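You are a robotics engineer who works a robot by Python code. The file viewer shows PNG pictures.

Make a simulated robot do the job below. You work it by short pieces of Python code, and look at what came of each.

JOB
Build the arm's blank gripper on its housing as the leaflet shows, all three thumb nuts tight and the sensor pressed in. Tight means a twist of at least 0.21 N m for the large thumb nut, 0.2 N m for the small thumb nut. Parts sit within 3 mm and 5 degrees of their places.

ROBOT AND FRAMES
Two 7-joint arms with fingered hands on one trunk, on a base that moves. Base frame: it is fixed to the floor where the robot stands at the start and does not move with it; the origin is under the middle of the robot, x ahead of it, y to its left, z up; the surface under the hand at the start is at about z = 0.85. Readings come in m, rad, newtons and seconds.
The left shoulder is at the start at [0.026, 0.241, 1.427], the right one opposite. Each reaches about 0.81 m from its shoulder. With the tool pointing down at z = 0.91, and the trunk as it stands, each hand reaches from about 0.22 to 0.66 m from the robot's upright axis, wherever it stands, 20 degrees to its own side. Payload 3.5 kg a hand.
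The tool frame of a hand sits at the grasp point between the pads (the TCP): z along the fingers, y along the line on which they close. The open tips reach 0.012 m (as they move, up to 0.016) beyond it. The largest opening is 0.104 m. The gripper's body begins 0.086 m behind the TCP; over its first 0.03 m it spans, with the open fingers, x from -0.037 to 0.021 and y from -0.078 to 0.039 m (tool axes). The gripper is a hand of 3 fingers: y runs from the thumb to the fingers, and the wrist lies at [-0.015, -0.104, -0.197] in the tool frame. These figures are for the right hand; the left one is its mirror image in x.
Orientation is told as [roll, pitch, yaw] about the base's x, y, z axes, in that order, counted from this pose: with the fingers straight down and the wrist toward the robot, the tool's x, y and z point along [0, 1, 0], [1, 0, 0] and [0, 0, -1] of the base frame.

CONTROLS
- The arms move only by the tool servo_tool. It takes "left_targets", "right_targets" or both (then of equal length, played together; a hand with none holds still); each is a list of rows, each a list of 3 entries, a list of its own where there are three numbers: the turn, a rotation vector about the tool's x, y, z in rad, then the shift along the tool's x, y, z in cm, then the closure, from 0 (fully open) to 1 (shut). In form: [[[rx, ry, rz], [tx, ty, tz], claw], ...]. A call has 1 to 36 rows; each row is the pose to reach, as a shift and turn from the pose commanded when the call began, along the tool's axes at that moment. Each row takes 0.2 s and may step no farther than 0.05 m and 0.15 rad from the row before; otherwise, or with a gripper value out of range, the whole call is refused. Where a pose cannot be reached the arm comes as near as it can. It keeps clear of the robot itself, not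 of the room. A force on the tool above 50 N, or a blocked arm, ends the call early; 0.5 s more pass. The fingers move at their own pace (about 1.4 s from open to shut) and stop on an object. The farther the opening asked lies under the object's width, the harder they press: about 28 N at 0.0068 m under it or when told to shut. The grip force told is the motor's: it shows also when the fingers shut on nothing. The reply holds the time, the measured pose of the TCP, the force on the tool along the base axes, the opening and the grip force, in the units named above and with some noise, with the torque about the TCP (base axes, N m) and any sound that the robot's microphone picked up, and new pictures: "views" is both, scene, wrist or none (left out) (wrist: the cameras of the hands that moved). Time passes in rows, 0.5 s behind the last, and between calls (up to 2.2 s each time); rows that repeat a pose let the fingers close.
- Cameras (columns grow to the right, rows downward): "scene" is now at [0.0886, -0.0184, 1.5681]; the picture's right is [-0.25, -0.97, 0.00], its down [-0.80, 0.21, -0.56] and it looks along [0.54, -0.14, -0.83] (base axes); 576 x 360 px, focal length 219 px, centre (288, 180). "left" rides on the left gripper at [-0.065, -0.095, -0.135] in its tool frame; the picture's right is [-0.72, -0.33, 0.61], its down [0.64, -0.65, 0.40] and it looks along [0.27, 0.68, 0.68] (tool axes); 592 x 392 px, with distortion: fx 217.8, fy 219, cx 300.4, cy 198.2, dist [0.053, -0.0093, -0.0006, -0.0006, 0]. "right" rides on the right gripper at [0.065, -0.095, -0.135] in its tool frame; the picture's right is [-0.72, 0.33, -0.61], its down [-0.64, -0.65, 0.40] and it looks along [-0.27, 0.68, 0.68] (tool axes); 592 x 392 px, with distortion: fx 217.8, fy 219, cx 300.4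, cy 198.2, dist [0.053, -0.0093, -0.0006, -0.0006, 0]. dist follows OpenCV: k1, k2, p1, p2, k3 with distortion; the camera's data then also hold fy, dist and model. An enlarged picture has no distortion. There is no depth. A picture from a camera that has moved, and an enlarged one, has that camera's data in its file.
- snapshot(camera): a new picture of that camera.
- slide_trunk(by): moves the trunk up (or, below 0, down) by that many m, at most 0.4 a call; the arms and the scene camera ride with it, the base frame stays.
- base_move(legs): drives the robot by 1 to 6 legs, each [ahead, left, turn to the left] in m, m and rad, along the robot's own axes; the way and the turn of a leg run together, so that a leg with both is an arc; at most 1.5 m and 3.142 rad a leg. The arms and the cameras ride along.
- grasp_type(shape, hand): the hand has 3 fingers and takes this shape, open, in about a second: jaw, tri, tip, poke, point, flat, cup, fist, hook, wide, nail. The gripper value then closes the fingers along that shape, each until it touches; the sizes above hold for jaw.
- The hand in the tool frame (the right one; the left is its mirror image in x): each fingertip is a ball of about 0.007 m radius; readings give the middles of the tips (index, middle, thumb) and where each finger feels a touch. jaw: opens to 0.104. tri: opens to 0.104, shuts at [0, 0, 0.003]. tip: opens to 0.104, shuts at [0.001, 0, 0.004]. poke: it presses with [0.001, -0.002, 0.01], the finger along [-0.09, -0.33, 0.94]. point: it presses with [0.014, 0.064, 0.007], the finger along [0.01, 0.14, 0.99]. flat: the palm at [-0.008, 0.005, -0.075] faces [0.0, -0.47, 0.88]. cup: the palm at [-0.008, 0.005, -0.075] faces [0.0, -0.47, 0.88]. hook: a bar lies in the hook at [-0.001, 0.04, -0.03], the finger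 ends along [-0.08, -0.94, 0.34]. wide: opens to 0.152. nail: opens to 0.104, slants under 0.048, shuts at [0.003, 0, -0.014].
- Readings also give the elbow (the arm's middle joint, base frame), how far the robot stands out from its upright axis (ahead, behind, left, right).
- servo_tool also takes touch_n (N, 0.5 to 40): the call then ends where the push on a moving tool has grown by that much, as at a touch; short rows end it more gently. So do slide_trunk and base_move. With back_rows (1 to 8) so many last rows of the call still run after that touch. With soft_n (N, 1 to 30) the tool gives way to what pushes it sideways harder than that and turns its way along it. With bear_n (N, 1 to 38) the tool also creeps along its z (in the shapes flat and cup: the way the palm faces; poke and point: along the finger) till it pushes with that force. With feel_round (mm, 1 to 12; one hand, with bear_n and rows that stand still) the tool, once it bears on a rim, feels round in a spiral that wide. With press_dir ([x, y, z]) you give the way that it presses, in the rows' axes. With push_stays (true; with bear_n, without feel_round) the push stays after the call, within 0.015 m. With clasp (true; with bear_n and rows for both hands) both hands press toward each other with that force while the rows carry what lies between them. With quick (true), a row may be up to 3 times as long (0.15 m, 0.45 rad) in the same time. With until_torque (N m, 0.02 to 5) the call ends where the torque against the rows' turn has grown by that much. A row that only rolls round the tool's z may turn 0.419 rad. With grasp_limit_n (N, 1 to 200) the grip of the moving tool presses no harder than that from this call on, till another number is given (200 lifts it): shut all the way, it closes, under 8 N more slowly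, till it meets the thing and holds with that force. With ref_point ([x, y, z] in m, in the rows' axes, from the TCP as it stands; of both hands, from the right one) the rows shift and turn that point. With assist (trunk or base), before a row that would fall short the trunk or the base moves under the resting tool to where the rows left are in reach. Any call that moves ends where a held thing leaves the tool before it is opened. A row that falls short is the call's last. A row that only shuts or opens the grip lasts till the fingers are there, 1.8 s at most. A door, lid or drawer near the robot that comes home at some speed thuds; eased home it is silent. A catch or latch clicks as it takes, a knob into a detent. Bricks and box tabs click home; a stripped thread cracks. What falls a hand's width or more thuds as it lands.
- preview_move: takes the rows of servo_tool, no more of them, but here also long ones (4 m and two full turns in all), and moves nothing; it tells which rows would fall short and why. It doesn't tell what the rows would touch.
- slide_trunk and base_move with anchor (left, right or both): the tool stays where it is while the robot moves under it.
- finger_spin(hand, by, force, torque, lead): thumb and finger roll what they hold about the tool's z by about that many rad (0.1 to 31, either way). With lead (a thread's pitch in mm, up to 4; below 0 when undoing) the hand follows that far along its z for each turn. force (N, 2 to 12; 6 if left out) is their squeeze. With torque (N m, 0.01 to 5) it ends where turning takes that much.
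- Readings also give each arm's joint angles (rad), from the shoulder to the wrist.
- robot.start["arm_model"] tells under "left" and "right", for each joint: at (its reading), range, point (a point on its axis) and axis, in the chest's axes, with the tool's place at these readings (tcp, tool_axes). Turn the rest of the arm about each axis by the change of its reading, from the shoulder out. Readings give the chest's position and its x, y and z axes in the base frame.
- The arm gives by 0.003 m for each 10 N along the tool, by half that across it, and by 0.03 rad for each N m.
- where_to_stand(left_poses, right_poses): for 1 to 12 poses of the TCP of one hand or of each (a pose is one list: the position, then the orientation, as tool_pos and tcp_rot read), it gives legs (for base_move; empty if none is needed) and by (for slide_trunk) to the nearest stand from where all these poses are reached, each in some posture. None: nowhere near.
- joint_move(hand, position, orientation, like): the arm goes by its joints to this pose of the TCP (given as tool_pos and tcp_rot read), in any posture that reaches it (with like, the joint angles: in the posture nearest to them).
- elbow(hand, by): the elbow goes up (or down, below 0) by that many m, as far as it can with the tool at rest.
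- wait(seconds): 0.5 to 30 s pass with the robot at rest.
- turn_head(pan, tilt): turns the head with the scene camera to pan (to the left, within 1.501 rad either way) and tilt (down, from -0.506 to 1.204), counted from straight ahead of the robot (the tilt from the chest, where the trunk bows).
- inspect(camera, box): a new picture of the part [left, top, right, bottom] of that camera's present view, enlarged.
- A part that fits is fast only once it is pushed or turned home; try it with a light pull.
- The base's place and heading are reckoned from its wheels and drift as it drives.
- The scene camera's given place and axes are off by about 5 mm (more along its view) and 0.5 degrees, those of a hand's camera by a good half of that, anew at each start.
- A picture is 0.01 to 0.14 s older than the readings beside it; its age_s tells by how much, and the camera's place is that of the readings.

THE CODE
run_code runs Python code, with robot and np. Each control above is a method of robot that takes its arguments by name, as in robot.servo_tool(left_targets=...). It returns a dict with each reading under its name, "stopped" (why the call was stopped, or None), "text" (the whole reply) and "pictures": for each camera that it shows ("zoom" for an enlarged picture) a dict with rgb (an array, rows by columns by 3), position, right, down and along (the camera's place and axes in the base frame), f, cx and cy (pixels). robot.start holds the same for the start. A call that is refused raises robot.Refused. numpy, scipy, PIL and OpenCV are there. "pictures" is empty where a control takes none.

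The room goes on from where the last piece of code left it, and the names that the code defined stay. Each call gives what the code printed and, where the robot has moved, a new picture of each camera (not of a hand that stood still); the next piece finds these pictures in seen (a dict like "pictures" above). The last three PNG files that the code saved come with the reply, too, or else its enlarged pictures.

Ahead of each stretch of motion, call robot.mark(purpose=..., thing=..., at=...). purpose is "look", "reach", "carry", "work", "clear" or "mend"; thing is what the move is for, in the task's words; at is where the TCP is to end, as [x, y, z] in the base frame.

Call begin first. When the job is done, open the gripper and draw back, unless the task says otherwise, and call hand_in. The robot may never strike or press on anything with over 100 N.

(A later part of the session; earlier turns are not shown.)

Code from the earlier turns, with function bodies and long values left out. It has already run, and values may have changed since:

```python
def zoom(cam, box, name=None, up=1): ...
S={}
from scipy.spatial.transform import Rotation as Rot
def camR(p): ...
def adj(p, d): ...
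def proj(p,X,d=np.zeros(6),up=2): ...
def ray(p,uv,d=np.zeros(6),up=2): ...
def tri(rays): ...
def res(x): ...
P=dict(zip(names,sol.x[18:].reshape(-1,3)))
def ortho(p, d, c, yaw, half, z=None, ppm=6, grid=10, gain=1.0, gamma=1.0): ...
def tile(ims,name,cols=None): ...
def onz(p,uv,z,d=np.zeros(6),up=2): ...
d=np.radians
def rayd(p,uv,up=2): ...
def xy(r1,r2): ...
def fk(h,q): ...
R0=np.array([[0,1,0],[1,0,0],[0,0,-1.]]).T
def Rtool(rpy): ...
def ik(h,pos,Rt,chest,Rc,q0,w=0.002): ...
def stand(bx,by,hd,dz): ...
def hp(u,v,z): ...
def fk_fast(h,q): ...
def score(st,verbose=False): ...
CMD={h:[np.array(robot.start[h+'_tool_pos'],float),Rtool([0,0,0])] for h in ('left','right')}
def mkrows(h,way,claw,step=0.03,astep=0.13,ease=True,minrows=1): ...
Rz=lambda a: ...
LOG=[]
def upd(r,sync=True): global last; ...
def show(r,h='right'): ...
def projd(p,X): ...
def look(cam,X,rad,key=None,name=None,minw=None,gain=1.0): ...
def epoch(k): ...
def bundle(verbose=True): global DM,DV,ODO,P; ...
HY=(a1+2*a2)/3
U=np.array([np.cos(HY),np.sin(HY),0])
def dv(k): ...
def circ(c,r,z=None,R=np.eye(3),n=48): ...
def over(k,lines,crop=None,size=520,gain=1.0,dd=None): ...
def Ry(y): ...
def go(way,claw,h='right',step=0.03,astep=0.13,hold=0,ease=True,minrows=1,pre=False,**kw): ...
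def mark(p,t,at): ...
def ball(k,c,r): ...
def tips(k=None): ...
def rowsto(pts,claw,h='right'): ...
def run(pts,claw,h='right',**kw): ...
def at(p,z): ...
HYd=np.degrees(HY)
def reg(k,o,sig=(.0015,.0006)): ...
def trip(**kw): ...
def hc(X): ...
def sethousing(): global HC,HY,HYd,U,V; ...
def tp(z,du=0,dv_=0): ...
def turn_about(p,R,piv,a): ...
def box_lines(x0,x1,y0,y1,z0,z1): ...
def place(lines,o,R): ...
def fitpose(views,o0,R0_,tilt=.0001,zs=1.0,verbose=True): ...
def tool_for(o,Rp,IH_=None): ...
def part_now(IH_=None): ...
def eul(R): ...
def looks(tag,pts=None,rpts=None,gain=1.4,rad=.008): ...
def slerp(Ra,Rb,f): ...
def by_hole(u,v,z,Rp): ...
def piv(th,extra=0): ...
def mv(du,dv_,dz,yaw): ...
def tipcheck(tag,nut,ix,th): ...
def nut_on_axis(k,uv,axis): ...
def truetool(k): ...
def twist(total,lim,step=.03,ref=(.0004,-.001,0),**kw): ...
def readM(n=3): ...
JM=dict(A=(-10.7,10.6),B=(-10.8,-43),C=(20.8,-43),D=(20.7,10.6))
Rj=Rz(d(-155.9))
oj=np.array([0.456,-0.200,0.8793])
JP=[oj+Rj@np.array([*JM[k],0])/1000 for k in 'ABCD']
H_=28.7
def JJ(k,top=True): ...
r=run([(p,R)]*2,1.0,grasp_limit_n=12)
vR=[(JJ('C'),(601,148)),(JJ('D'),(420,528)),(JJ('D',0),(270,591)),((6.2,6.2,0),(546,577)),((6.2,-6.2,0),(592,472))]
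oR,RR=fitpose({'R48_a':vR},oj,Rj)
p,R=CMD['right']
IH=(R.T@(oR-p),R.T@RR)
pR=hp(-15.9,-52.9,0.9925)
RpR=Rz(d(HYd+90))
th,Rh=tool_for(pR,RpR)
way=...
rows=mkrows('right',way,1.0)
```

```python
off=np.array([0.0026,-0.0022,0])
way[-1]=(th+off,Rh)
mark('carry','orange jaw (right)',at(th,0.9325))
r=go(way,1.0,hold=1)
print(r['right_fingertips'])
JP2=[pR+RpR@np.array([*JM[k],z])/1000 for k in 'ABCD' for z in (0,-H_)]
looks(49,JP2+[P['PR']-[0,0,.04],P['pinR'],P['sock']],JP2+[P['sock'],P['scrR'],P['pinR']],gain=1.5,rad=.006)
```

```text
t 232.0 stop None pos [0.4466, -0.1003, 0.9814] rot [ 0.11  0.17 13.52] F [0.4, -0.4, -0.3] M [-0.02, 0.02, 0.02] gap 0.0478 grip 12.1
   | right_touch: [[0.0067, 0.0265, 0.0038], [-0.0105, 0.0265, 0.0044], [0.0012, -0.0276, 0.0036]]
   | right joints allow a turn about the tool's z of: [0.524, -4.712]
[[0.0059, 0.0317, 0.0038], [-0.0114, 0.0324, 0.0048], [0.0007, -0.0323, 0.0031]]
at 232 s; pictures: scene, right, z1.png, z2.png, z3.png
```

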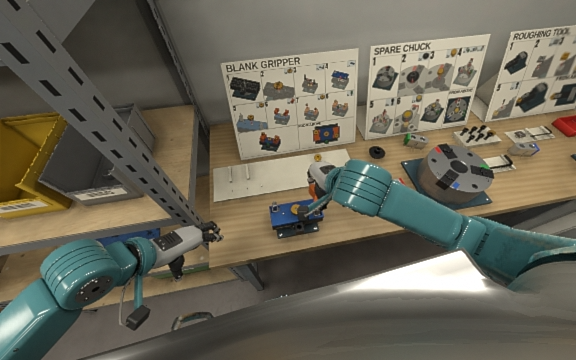

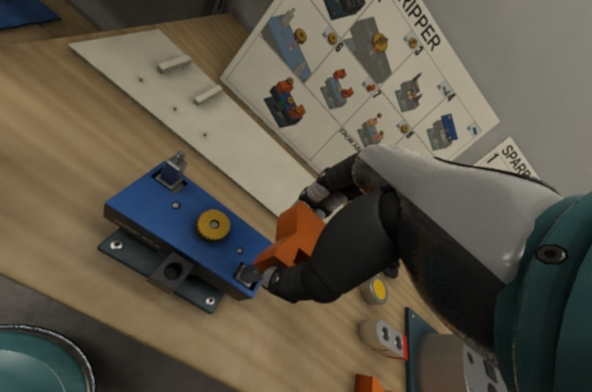

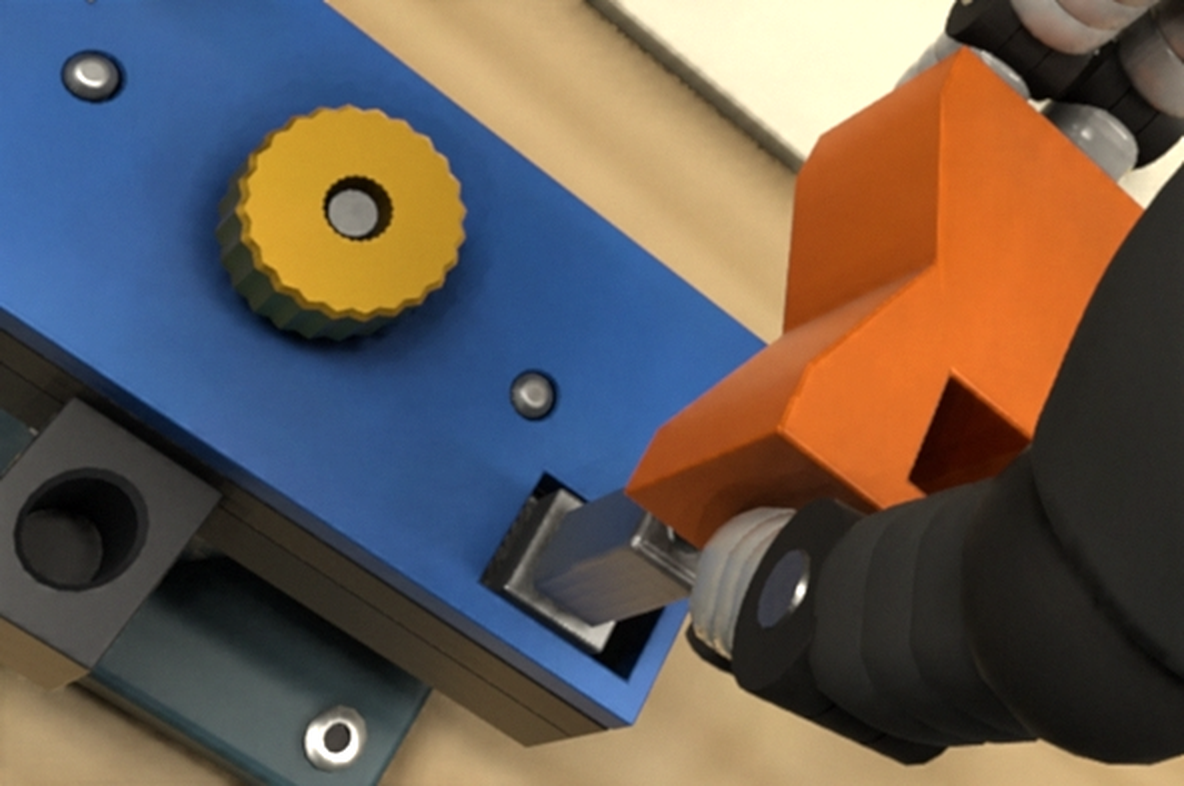

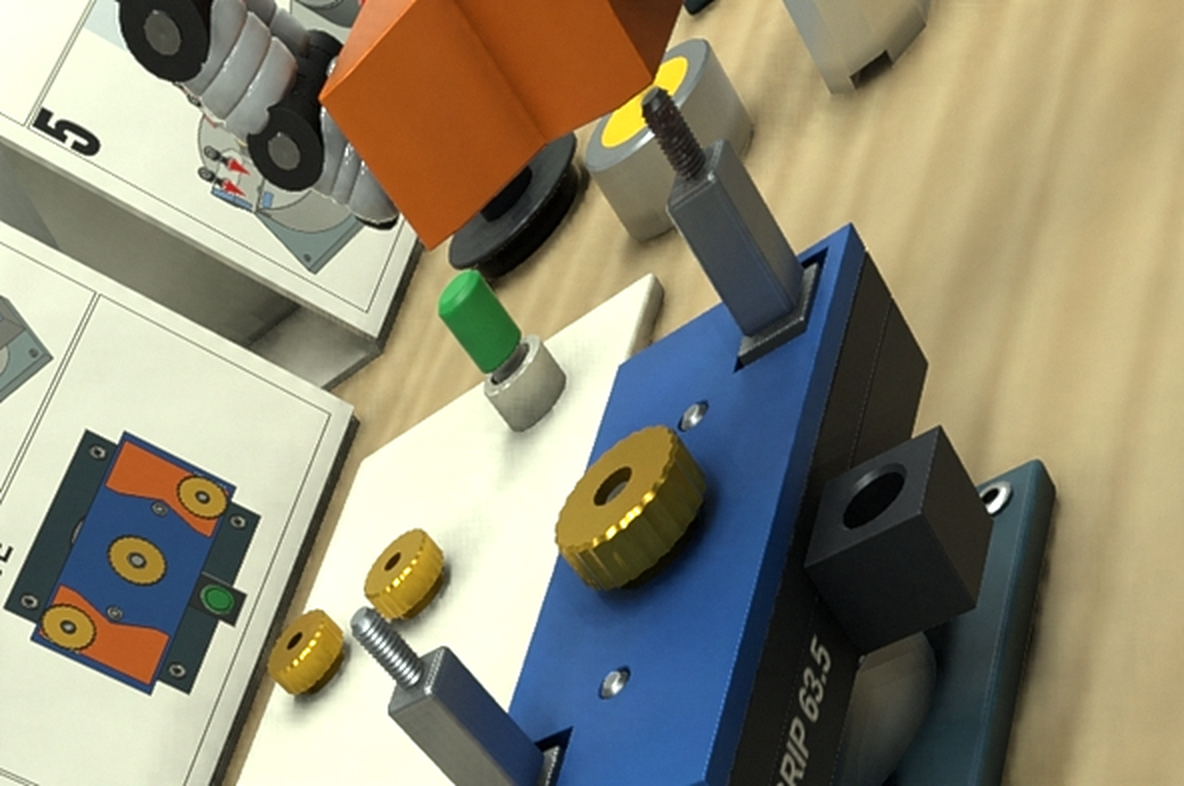

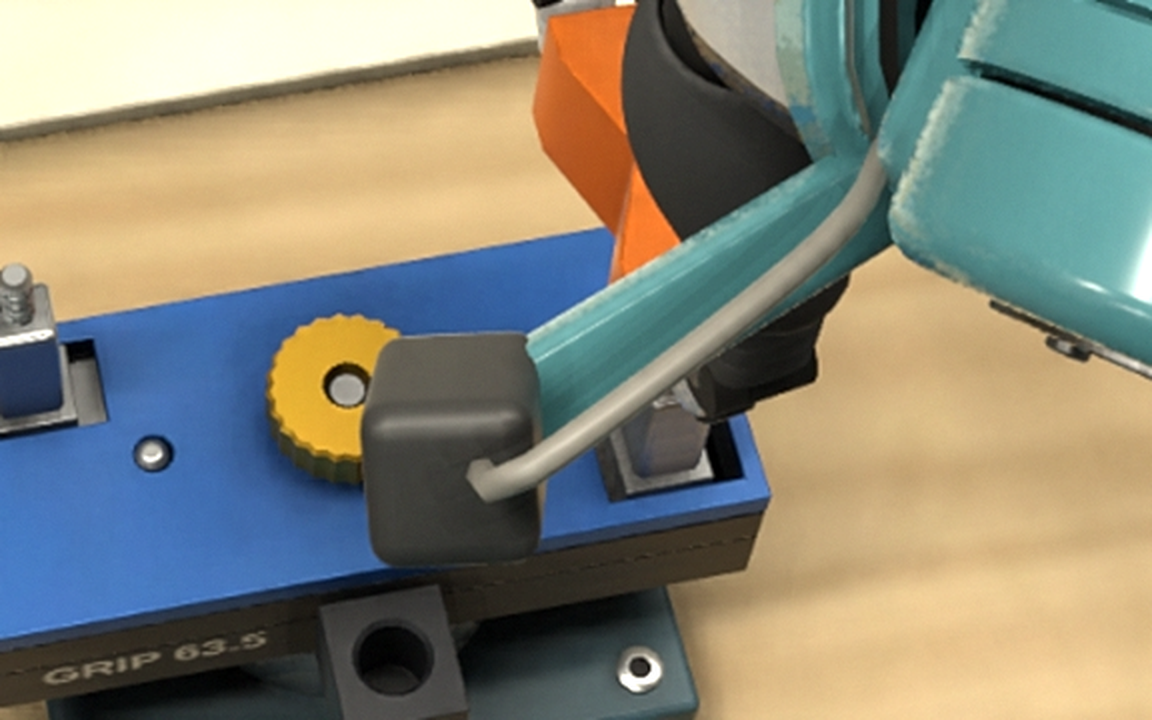

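```python
reg('R49_a',dict(pinL=(93,75),pinR=(534,394),sock=(81,528),scrR=(335,737),stud=(353,213)),sig=(.003,.002))
reg('L49_a',dict(pinR=(694,415),pinL=(614,682),sock=(875,495),scrR=(993,497),PL=(362,621)))
reg('S49_a',dict(pinL=(153,453),sock=(393,657),scrR=(639,668),PL=(14,276),stud=(346,388)))
vR=[(JJ('C'),(964,47)),(JJ('D'),(779,430)),(JJ('D',0),(624,490)),(JJ('C',0),(820,138)),((6.2,6.2,0),(909,478)),((6.2,-6.2,0),(951,372))]
vL=[(JJ('C'),(320,98)),(JJ('C',0),(428,249)),(JJ('D',0),(648,83))]
vS=[(JJ('C'),(548,18)),(JJ('C',0),(532,112))]
for v in [{'R49_a':vR},{'R49_a':vR,'L49_a':vL,'S49_a':vS}]:
    o_,R_=fitpose(v,pR,RpR,tilt=1); print(hc(o_),hc(o_+R_@[0,0,-.0287]))
print('C',*[(hc(x[0]),x[1]) for x in [trip(R49_a=(964,47),L49_a=(320,98),S49_a=(548,18))]])
print('Cb',*[(hc(x[0]),x[1]) for x in [trip(R49_a=(820,138),L49_a=(428,249),S49_a=(532,112))]])
print('Db',*[(hc(x[0]),x[1]) for x in [trip(R49_a=(624,490),L49_a=(648,83))]])
print('PR',hc(onz(S['L49_a'],(653,100),0.9583,dv('L49_a'))), [ (hc(x[0]),x[1]) for x in [trip(L49_a=(653,100),S46_a=(277,247))]])
post=place(box_lines(-5.8,5.8,-5.8,5.8,-30,0),hp(-15.9,-52.9,0.945),Rz(HY))
def jawlines():
    top=[(-10.7,10.6),(-10.8,-43),(20.8,-43),(20.8,-36.5),(11.5,-16.2),(20.7,4.2),(20.7,10.6),(-10.7,10.6)]
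    L=[np.array([(x,y,z) for x,y in top]) for z in (0,-H_)]+[np.array([(x,y,0),(x,y,-H_)]) for x,y in top[:-1]]
    L+=[np.array([(x*6.2,y*6.2,z) for x,y in [(1,1),(1,-1),(-1,-1),(-1,1),(1,1)]]) for z in (0,-H_)]
    return L
print(type(box_lines(-5.8,5.8,-5.8,5.8,-30,0)[0]),box_lines(-5.8,5.8,-5.8,5.8,-30,0)[0])
jl=place(jawlines(),o_,R_)
tile([over('R49_a',jl+post,gain=1.5,size=600),over('L49_a',jl+post,gain=1.5,size=600)],'z1.png')
```

```text
R49_a e [ 0.0005  0.0003 -0.0023 -0.0002  0.0007  0.0009] res [1.3 0.6 1.3 0.6 0.4]
L49_a e [-0.0001 -0.0012  0.0004 -0.0001 -0.0004  0.0002] res [1.  1.6 2.9 2.2 2.2]
S49_a e [ 0.0001  0.0001  0.0001  0.0001 -0.      0.    ] res [1.5 0.8 0.5 0.9 2. ]
shift mm [ 1.4527 -4.8608  2.7325] rot deg [ 1.0373  1.7669 -0.4669] res [0.4 2.8 2.1 2.1 0.4 3.1]
[-15.62 -57.97 995.23] [-16.36 -57.25 966.55]
shift mm [ 1.5949 -4.9526  2.4065] rot deg [ 1.3533  1.4994 -0.3961] res [0.6 2.  0.6 3.9 1.  3.6 2.9 1.3 9.  1.5 2.5]
[-15.51 -58.09 994.91] [-16.08 -57.25 966.22]
C (array([ 27.19, -37.38, 995.06]), [0.2, 0.5, 0.6])
Cb (array([ 26.87, -36.83, 965.88]), [2.2, 2.5, 1.2])
Db (array([-25.72, -36.52, 966.37]), [4.7, 3.0])
PR [-15.96 -52.82 958.3 ] [(array([-15.82, -53.06, 958.22]), [0.1, 0.1])]
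<class 'numpy.ndarray'> [[ -5.8  -5.8 -30. ]
 [  5.8  -5.8 -30. ]
 [  5.8   5.8 -30. ]
 [ -5.8   5.8 -30. ]
 [ -5.8  -5.8 -30. ]]
at 232 s; pictures: z1.png
```

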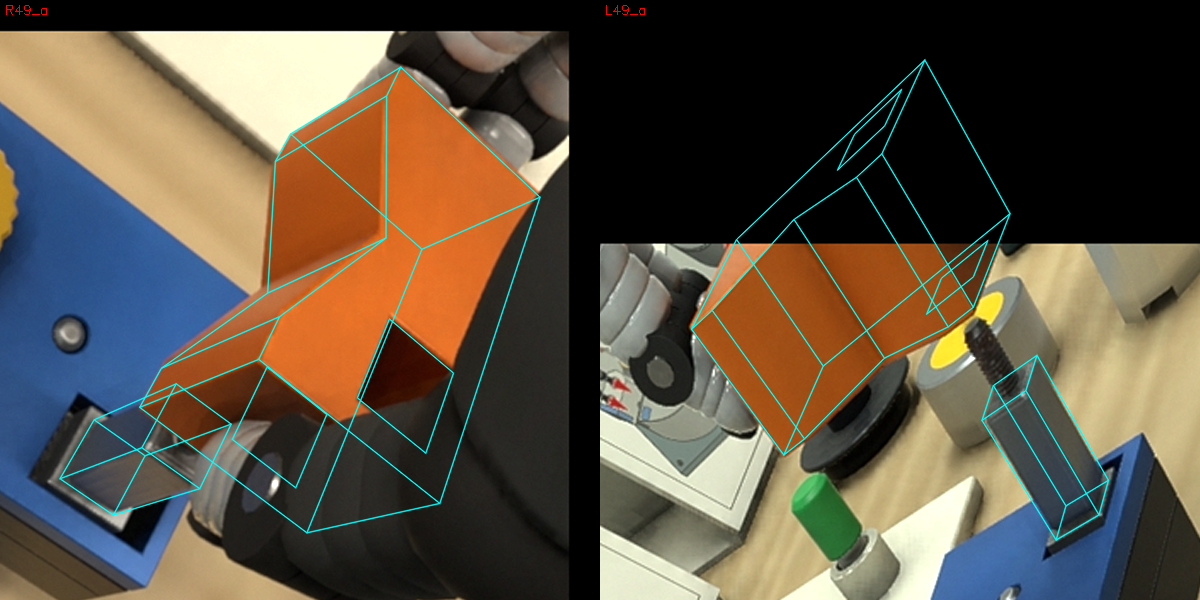

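```python
p,R=CMD['right']
ob=o_+R_@[0,0,-.0287]            # true hole centre at the jaw's underside
Q=Rot.from_rotvec(np.radians([-1.0,-1.0,0.4])).as_matrix()
tb=R.T@(ob-p)                     # as if readings were true (offset is constant for relative moves)
# true tool from the hand camera
pt,Rt=truetool('R49_a'); print('true-reading',(pt-p)*1000)
def tool_to(target,Q): return (p+(np.array(target)-ob)-(Q-np.eye(3))@(ob-pt),Q@R)
way=[tool_to(hp(-15.85,-53.0,0.9630),Q),tool_to(hp(-15.85,-53.0,0.9490),Q)]
r=go(way,1.0,step=.003,touch_n=3,hold=1)
JP2=[hp(-15.85,-53.0,0.9777)+RpR@np.array([*JM[k],z])/1000 for k in 'ABCD' for z in (0,-H_)]
looks(50,JP2+[P['PR']-[0,0,.04],P['pinR'],P['sock']],JP2+[P['sock'],P['scrR'],P['pinR']],gain=1.5,rad=.006)
```

```text
true-reading [ 0.3334 -0.5823 -0.9683]
t 234.2 stop None pos [0.4454, -0.0972, 0.9644] rot [-1.32 -0.69 13.64] F [0.2, 0.1, -1.4] M [0.01, -0.01, 0.0] gap 0.0477 grip 11.8
   | right_touch: [[0.006, 0.0267, 0.0031], [-0.0112, 0.0279, 0.0052], [0.0004, -0.0273, 0.0027]]
   | right joints allow a turn about the tool's z of: [0.698, -4.712]
at 234 s; pictures: scene, right, z1.png, z2.png, z3.png
```

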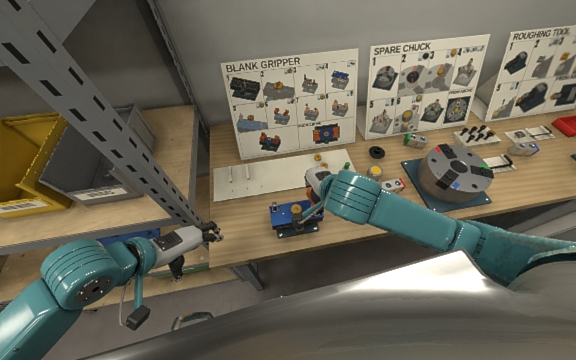

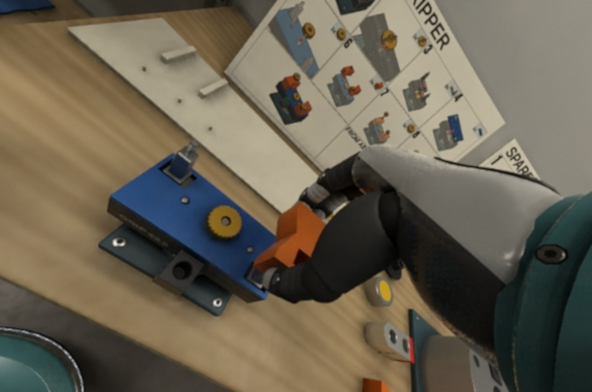

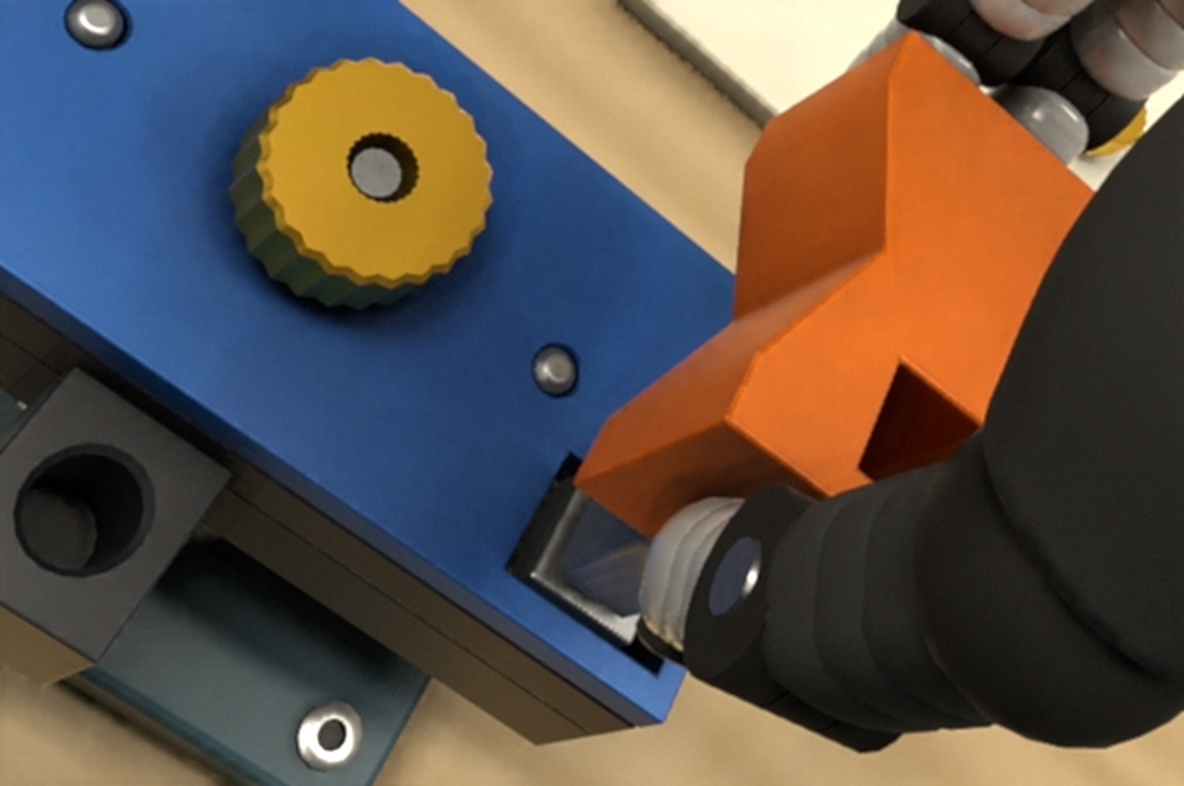

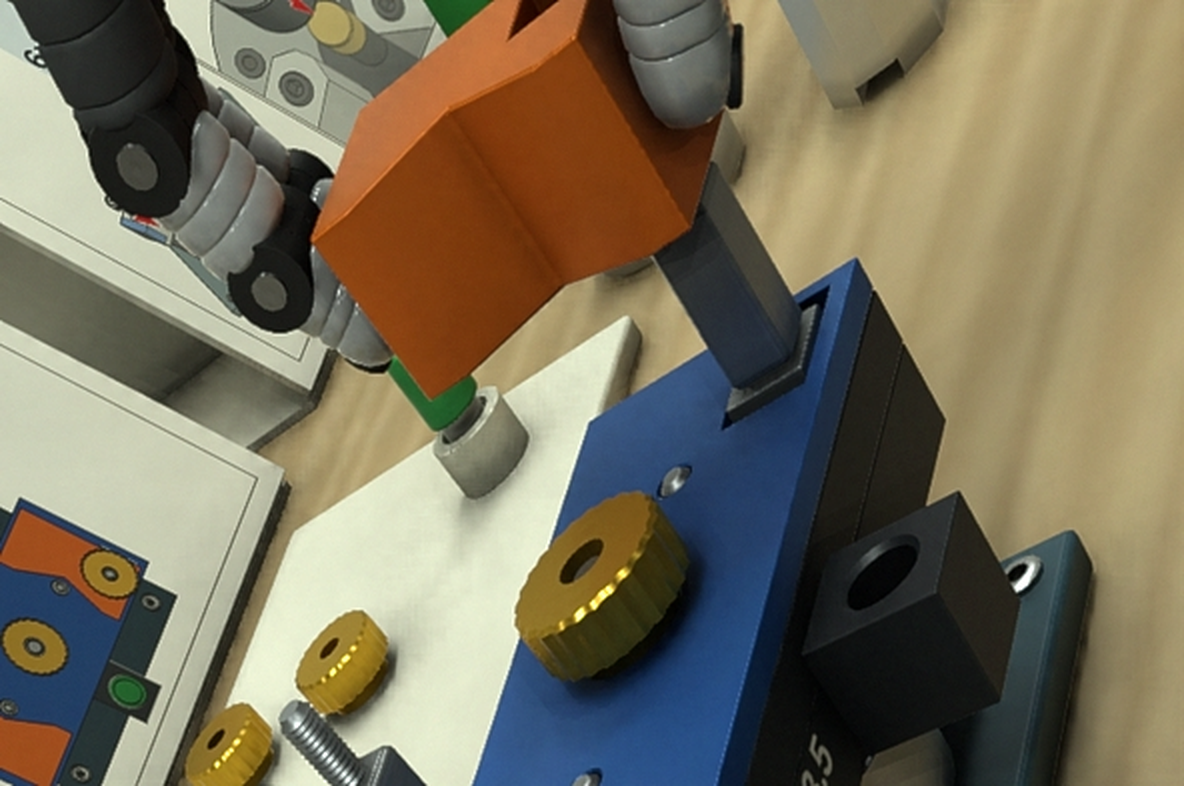

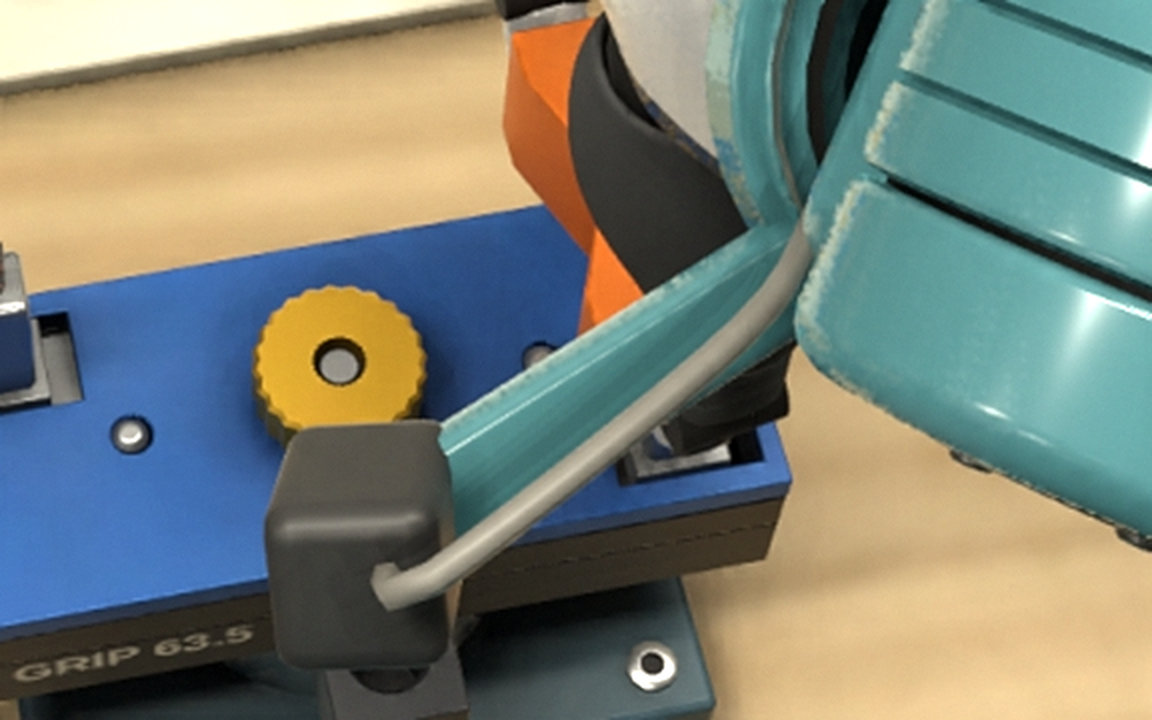

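```python
reg('R50_a',dict(pinL=(97,21),pinR=(556,370),sock=(85,510),scrR=(329,735),stud=(377,173)),sig=(.003,.002))
reg('L50_a',dict(pinR=(677,480),sock=(883,571),scrR=(1022,573),PL=(293,714)))
reg('S50_a',dict(pinL=(131,434),scrR=(652,665),stud=(339,366)))
vR=[(JJ('C'),(913,31)),(JJ('D'),(728,419)),(JJ('D',0),(573,480)),(JJ('C',0),(768,122)),((6.2,6.2,0),(858,467)),((6.2,-6.2,0),(901,358))]
vL=[(JJ('C'),(312,241)),(JJ('C',0),(431,399)),(JJ('D',0),(691,227)),(JJ('D'),(575,38)),(JJ('A',0),(724,111))]
vS=[(JJ('C'),(511,32)),(JJ('C',0),(502,122))]
o0=hp(-15.85,-53.0,0.9777)
for v in [{'R50_a':vR},{'L50_a':vL},{'R50_a':vR,'L50_a':vL,'S50_a':vS}]:
    o_,R_=fitpose(v,o0,RpR,tilt=1); print(hc(o_),hc(o_+R_@[0,0,-.0287]))
for n,kw in dict(C=dict(R50_a=(913,31),L50_a=(312,241),S50_a=(511,32)),Cb=dict(R50_a=(768,122),L50_a=(431,399),S50_a=(502,122)),D=dict(R50_a=(728,419),L50_a=(575,38)),Db=dict(R50_a=(573,480),L50_a=(691,227)),h=dict(R50_a=(901,358),L50_a=(506,41))).items():
    x=trip(**kw); print(n,hc(x[0]),x[1])
jl=place(jawlines(),o_,R_)
tile([over('R50_a',jl+post,gain=1.5,size=600),over('L50_a',jl+post,gain=1.5,size=600)],'z1.png')
```

```text
R50_a e [ 0.0005  0.001  -0.0016  0.0004  0.0003  0.0002] res [1.  1.  1.2 0.4 0.9]
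L50_a e [ 0.0001 -0.0014  0.0003 -0.0001 -0.0004  0.0003] res [2.6 0.8 2.7 1.6]
S50_a e [ 0.0002 -0.0002 -0.0004 -0.      0.      0.    ] res [0.7 1.3 0.5]
shift mm [0.2378 0.3277 0.0618] rot deg [-0.351   0.3387 -0.111 ] res [0.7 2.  1.3 2.  0.7 4.6]
[-15.54 -52.74 977.76] [-15.75 -52.87 949.06]
shift mm [ 7.6642 -7.0433 -4.0104] rot deg [2.5465 0.1211 1.4095] res [4.4 3.8 7.6 1.4 1.4]
[-10.04 -61.64 973.69] [ -9.82 -60.38 945.02]
shift mm [ 0.5843  0.1581 -0.461 ] rot deg [-0.08   -0.1361  0.1051] res [ 0.2  0.8  1.1  4.6  0.2  4.8  3.4  1.6  1.5  1.9 17.9  0.9  2.1]
[-15.24 -52.98 977.24] [-15.19 -53.04 948.54]
C [ 27.38 -31.87 977.76] [1.2, 0.8, 0.1]
Cb [ 27.6  -32.42 948.44] [2.8, 0.9, 1.4]
D [-25.84 -32.24 977.28] [1.9, 1.2]
Db [-25.91 -32.36 948.31] [0.5, 0.4]
h [ -9.21 -46.14 978.27] [0.4, 0.3]
at 234 s; pictures: z1.png
```

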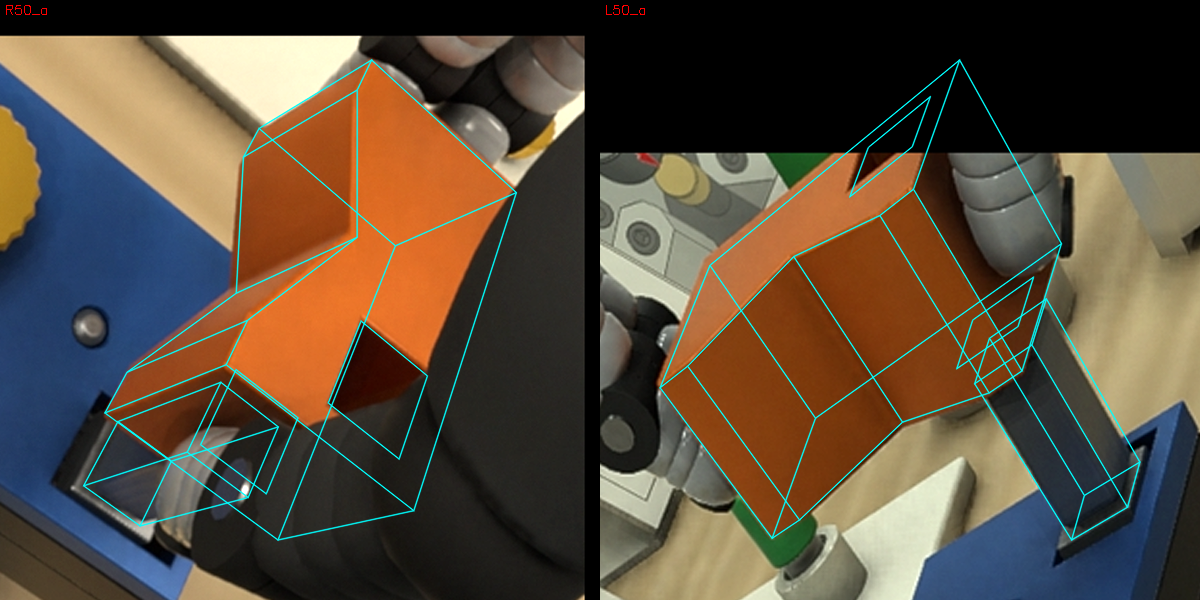

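```python
p,R=CMD['right']
q=p-U*0.0005
zs=list(np.arange(1,7)*0.0013)+list(0.0078+np.arange(1,8)*0.0033)+list(0.0309+np.arange(1,6)*0.0012)
r=run([(q-[0,0,z],R) for z in zs],1.0,touch_n=3.5)
print(p[2]-CMD['right'][0][2])
JP2=[hp(-15.85,-53.0,0.9435)+RpR@np.array([*JM[k],z])/1000 for k in 'ABCD' for z in (0,-H_)]
looks(51,JP2+[P['PR'],P['pinR'],P['sock'],P['PL']],JP2+[P['sock'],P['scrR'],P['pinL']],gain=1.5,rad=.006)
```

```text
t 238.1 stop stopped in row 17 (right hand): the force on the tool changed by as much as was asked; the commanded pose now lies on the row's line, as far along as the tool got pos [0.4463, -0.0952, 0.9333] rot [-1.32 -0.57 13.64] F [0.3, -0.3, 0.4] M [0.05, 0.05, 0.0] gap 0.0477 grip 11.7
   | right_touch: [[0.0058, 0.0272, 0.0039], [-0.0109, 0.0272, 0.0033], [-0.0008, -0.0274, 0.0027]]
   | right joints allow a turn about the tool's z of: [0.873, -4.712]
   | stopped in row 17 (right hand): the force on the tool changed by as much as was asked; the commanded pose now lies on the row's line, as far along as the tool got
0.031100000000000017
at 238 s; pictures: scene, right, z1.png, z2.png, z3.png
```

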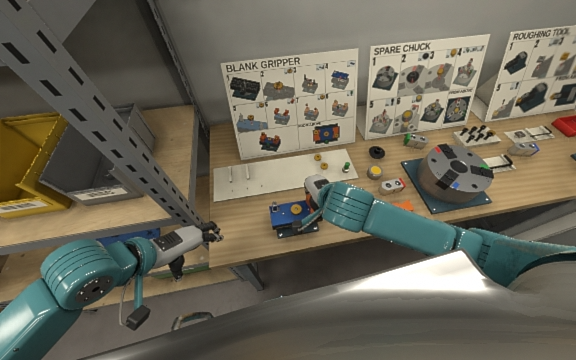

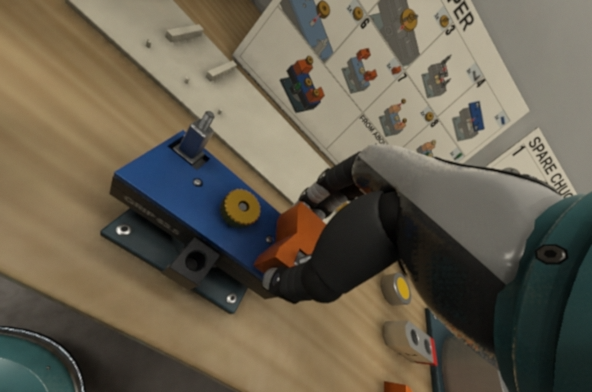

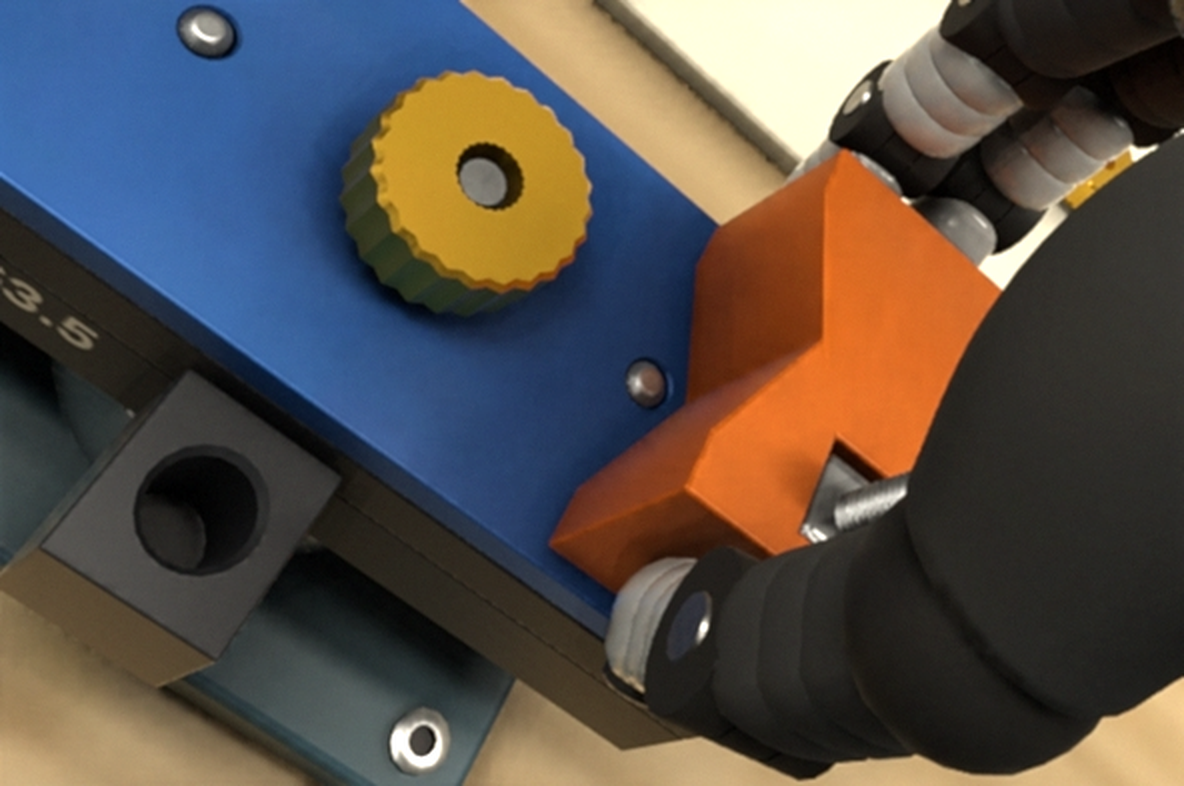

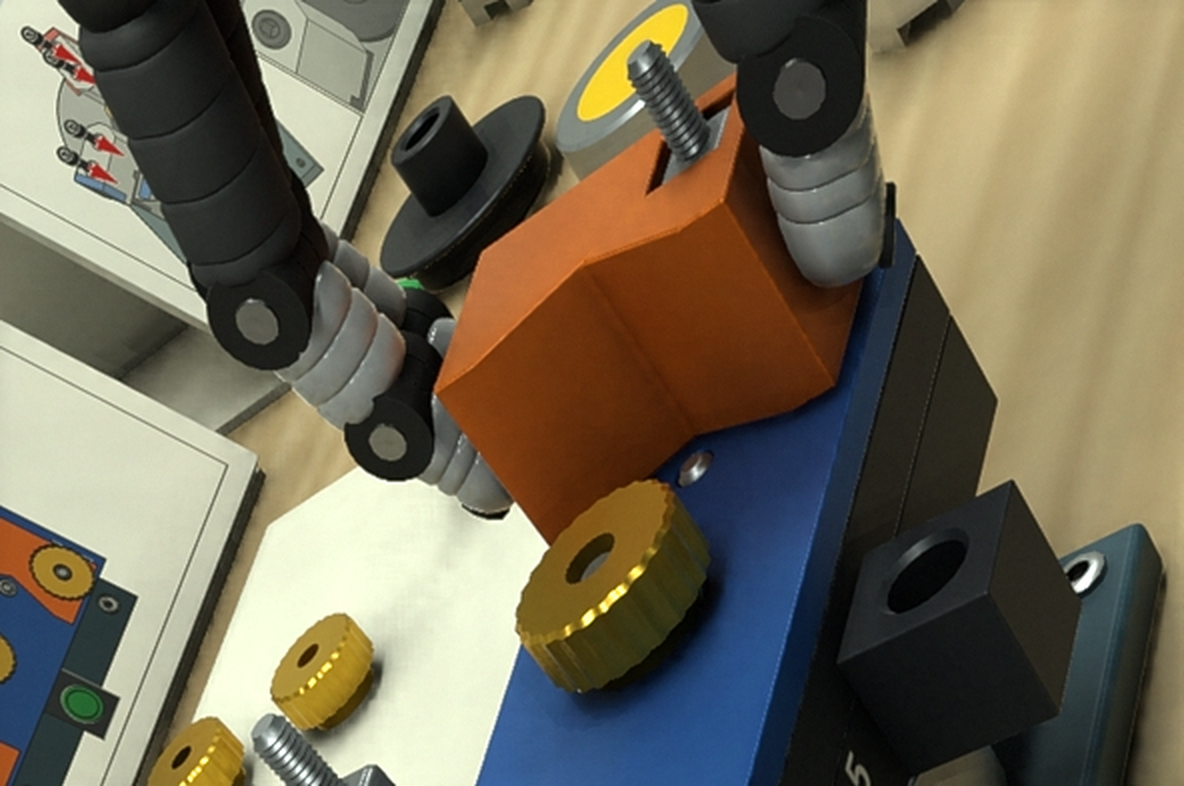

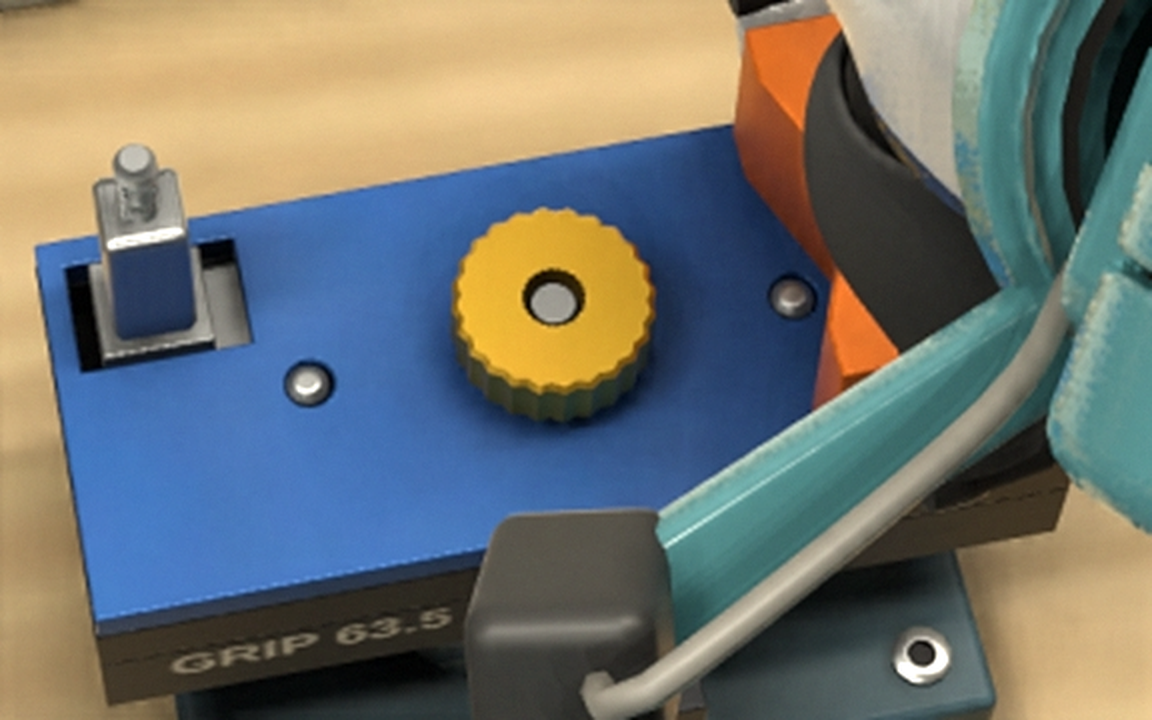

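```python
reg('R51_a',dict(pinL=(208,31),pinR=(648,383),sock=(202,510),scrR=(419,741),stud=(484,181)),sig=(.003,.002))
reg('L51_a',dict(pinR=(696,468),sock=(928,571),scrR=(1081,573)))
reg('S51_a',dict(pinL=(309,383),pinR=(792,296),scrR=(921,656),stud=(552,302)))
vR=[(JJ('C'),(841,149)),(JJ('D'),(687,488)),(JJ('D',0),(548,543)),(JJ('C',0),(718,227)),((6.2,6.2,0),(799,530)),((6.2,-6.2,0),(837,437))]
vL=[(JJ('C'),(436,391)),(JJ('D',0),(836,384)),(JJ('D'),(725,201))]
vS=[(JJ('C'),(746,34)),(JJ('C',0),(733,127)),(JJ('D'),(843,376))]
o_,R_=fitpose({'R51_a':vR,'L51_a':vL,'S51_a':vS},hp(-15.85,-53.0,0.9435),RpR,tilt=1); print(hc(o_),hc(o_+R_@[0,0,-.0287]))
x=trip(L51_a=(267,730),S51_a=(134,159)); print('PL',hc(x[0]),x[1])
print('PR',hc(onz(S['L51_a'],(641,55),0.9583,dv('L51_a'))))
print('PL',hc(onz(S['S51_a'],(134,159),0.958,dv('S51_a'))))
for k in S:
    if 'j2' in k.lower() or k.endswith('_j'): print(k)
Rj2=Rz(d(14.5)); oj2=np.array([0.469,-0.3485,0.8793])
J2=[oj2+Rj2@np.array([*JM[k],z])/1000 for k in 'ABCD' for z in (0,-H_)]
look('scene',J2,.03,'S51_j','z1.png',gain=1.3); look('right',J2,.02,'R51_j','z2.png',gain=1.5)
```

```text
R51_a e [ 0.0007  0.0009 -0.0024 -0.0006  0.0005  0.0007] res [1.2 0.8 1.3 1.  2.1]
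L51_a e [ 0.0004 -0.0007  0.0003 -0.0004 -0.0002 -0.    ] res [2.5 1.8 2.5]
S51_a e [ 0.0001  0.     -0.0006  0.      0.0001 -0.    ] res [1.9 0.4 2.6 1.5]
shift mm [ 0.329  -0.4838  2.0851] rot deg [-0.1009  0.2784  0.1155] res [4.  1.2 1.3 1.3 0.6 3.2 3.3 1.5 1.1 4.7 1.5 2.2]
[-15.64 -53.55 945.59] [-15.79 -53.56 916.89]
PL [ 16.86  54.58 958.19] [1.2, 1.1]
PR [-14.86 -55.17 958.3 ]
PL [ 16.81  54.5  958.  ]
S44_j2
L44_j
S45_j
R45_j
at 238 s; pictures: z1.png, z2.png
```

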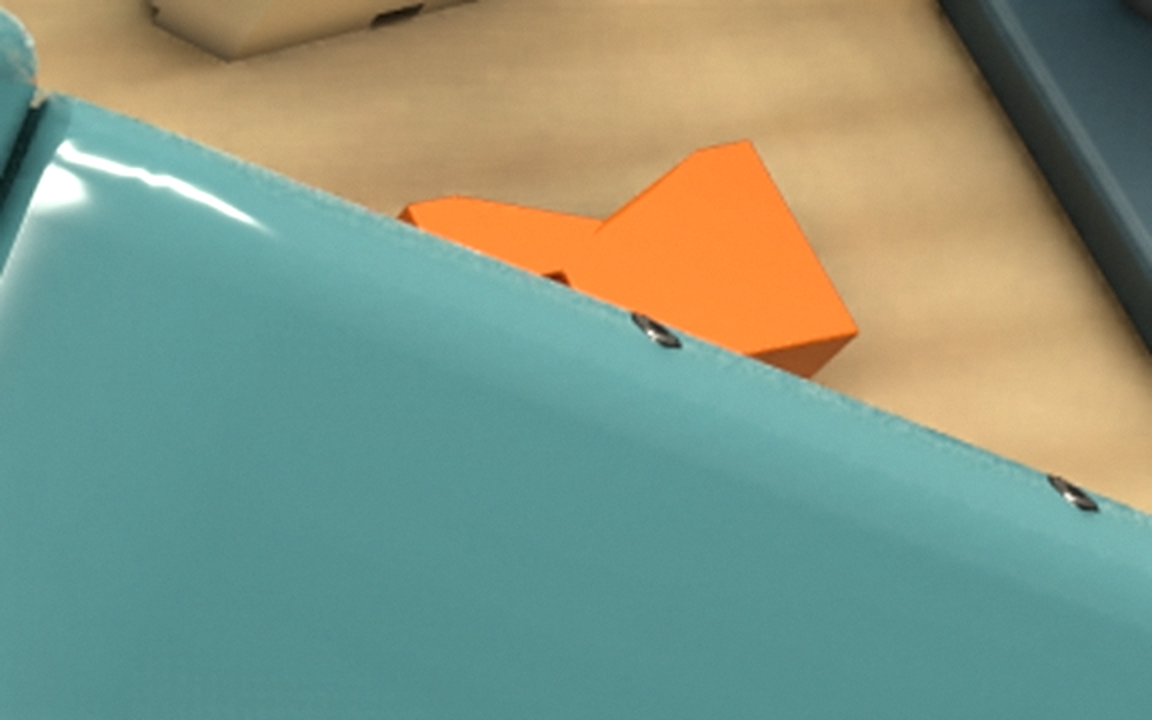

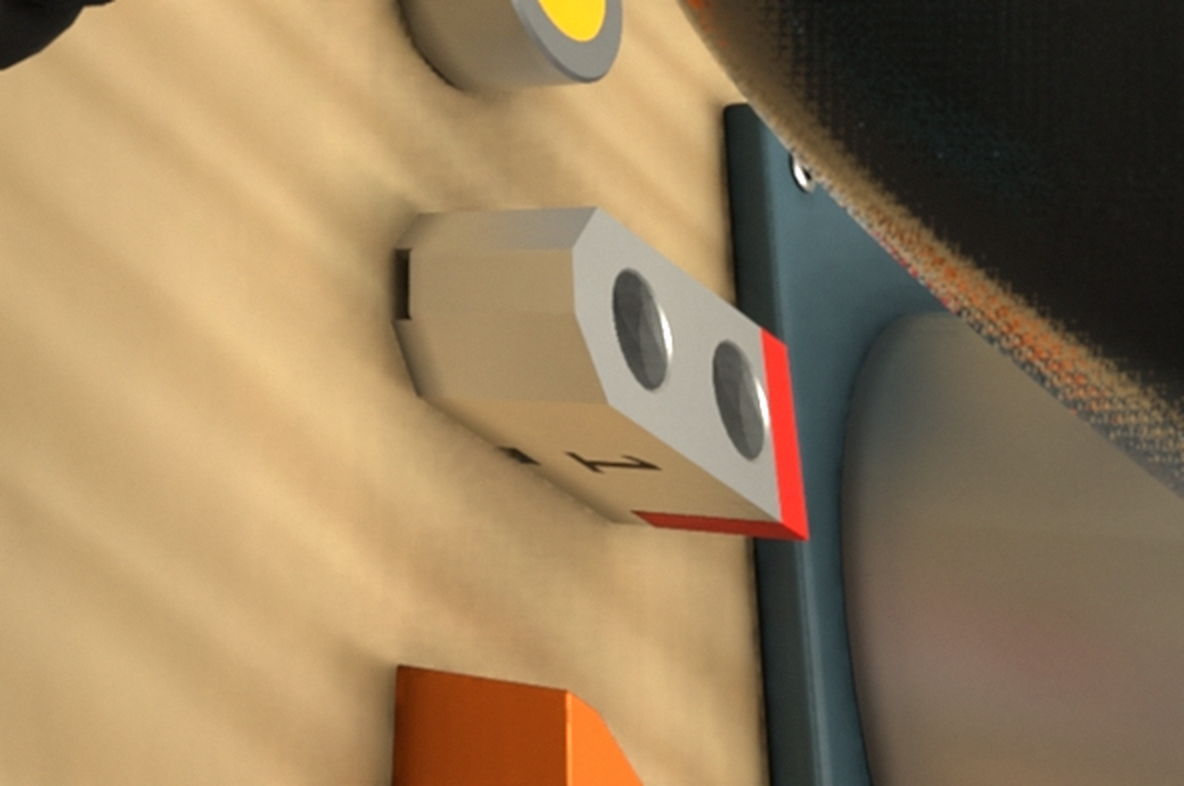

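```python
DV['S51']=DM[0]*1
o2,R2=fitpose({'S51_j':[(JJ('D'),(409,205)),(JJ('C'),(749,140)),(JJ('B'),(858,331)),((6.2,-6.2,0),(564,270))]},oj2,Rj2,zs=.0002)
print(o2,np.degrees(np.arctan2(R2[1,0],R2[0,0])))
print(trip(S51_j=(409,205),R51_j=(567,691)))
s=dict(robot.snapshot(camera='scene')['pictures']['scene']); S['S51_f']=s
c1=onz(s,(866,424),0.861,DM[0]); c2=onz(s,(984,405),0.861,DM[0]); c3=onz(s,(802,322),0.861,DM[0]); cc=(c2+c3)/2; print(c1,c2,c3,cc)
for z in (0.90,0.92,0.94,0.96): print(z,onz(s,(918,334),z,DM[0]),onz(s,(851,330),z,DM[0]))
print([ (l['t'],l.get('right_elbow')) for l in LOG[-7:]])
```

```text
shift mm [ 0.3149 -0.0457 -0.0097] rot deg [ 0.      0.     -0.6794] res [0.9 1.1 1.1 2. ]
[ 0.4693 -0.3485  0.8793] 13.820603766181922
(array([ 0.4868, -0.333 ,  0.88  ]), [2.7, 2.9])
[ 0.4726 -0.4565  0.861 ] [ 0.5121 -0.6449  0.861 ] [ 0.6625 -0.4084  0.861 ] [ 0.5873 -0.5266  0.861 ]
0.9 [ 0.6138 -0.5606  0.9   ] [ 0.6174 -0.4579  0.9   ]
0.92 [ 0.5979 -0.5419  0.92  ] [ 0.6015 -0.4428  0.92  ]
0.94 [ 0.5821 -0.5231  0.94  ] [ 0.5855 -0.4278  0.94  ]
0.96 [ 0.5663 -0.5044  0.96  ] [ 0.5696 -0.4128  0.96  ]
[(220.0, [0.3072, -0.3631, 1.0509]), (223.4, [0.328, -0.4986, 1.1725]), (226.8, [0.3214, -0.4805, 1.1427]), (228.2, [0.3214, -0.4805, 1.1427]), (232.0, [0.3083, -0.3924, 1.0614]), (234.2, [0.2987, -0.3892, 1.0587]), (238.1, [0.2897, -0.396, 1.0558])]
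at 238 s; pictures: none, as the robot has not moved
```

```python
p,R=CMD['right']
mark('clear','orange jaw (right)',p+[0,0,.045])
r=run([(p,R)],0.37)
R2=Rz(d(13.9)); o2=np.array([0.4695,-0.3485,0.8793])
g2=o2+R2@np.array([5-2.5,-16.2,0])/1000; g2[2]=0.8686
mark('reach','orange jaw (left)',g2)
way=[(p+[0,0,.042],Ry(14)),(np.array([0.450,-0.150,0.985]),Ry(35)),(np.array([0.468,-0.300,0.968]),Ry(88)),(at(g2,0.920),Ry(103.9))]
r=go(way,0.37,pre=True,hold=1,step=.035)
J2=[o2+R2@np.array([*JM[k],z])/1000 for k in 'ABCD' for z in (0,-H_)]
look('right',J2,.012,'R52_a','z1.png',gain=1.5); look('scene',J2,.03,'S52_a','z2.png',gain=1.3)
look('scene',[P['PL'],P['PR'],P['sock'],P['FR'],P['NL']],.012,'S52_h','z3.png',gain=1.4); look('left',[P['PL'],P['PR'],P['sock'],P['FR'],P['NL']],.008,'L52_h')
```

```text
t 239.3 stop None pos [0.4465, -0.0952, 0.9331] rot [-1.32 -0.69 13.64] F [0.4, 0.0, 0.5] M [0.01, -0.02, 0.0] gap 0.0663 grip 0.0
   | right joints allow a turn about the tool's z of: [0.873, -4.712]
t 242.7 stop None pos [0.4737, -0.3639, 0.9178] rot [  0.29  -0.11 104.16] F [-0.4, 0.3, -0.4] M [0.02, 0.03, 0.01] gap 0.0664 grip 0.0
   | right joints allow a turn about the tool's z of: [1.745, -2.094]
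at 243 s; pictures: scene, right, z1.png, z2.png, z3.png
```

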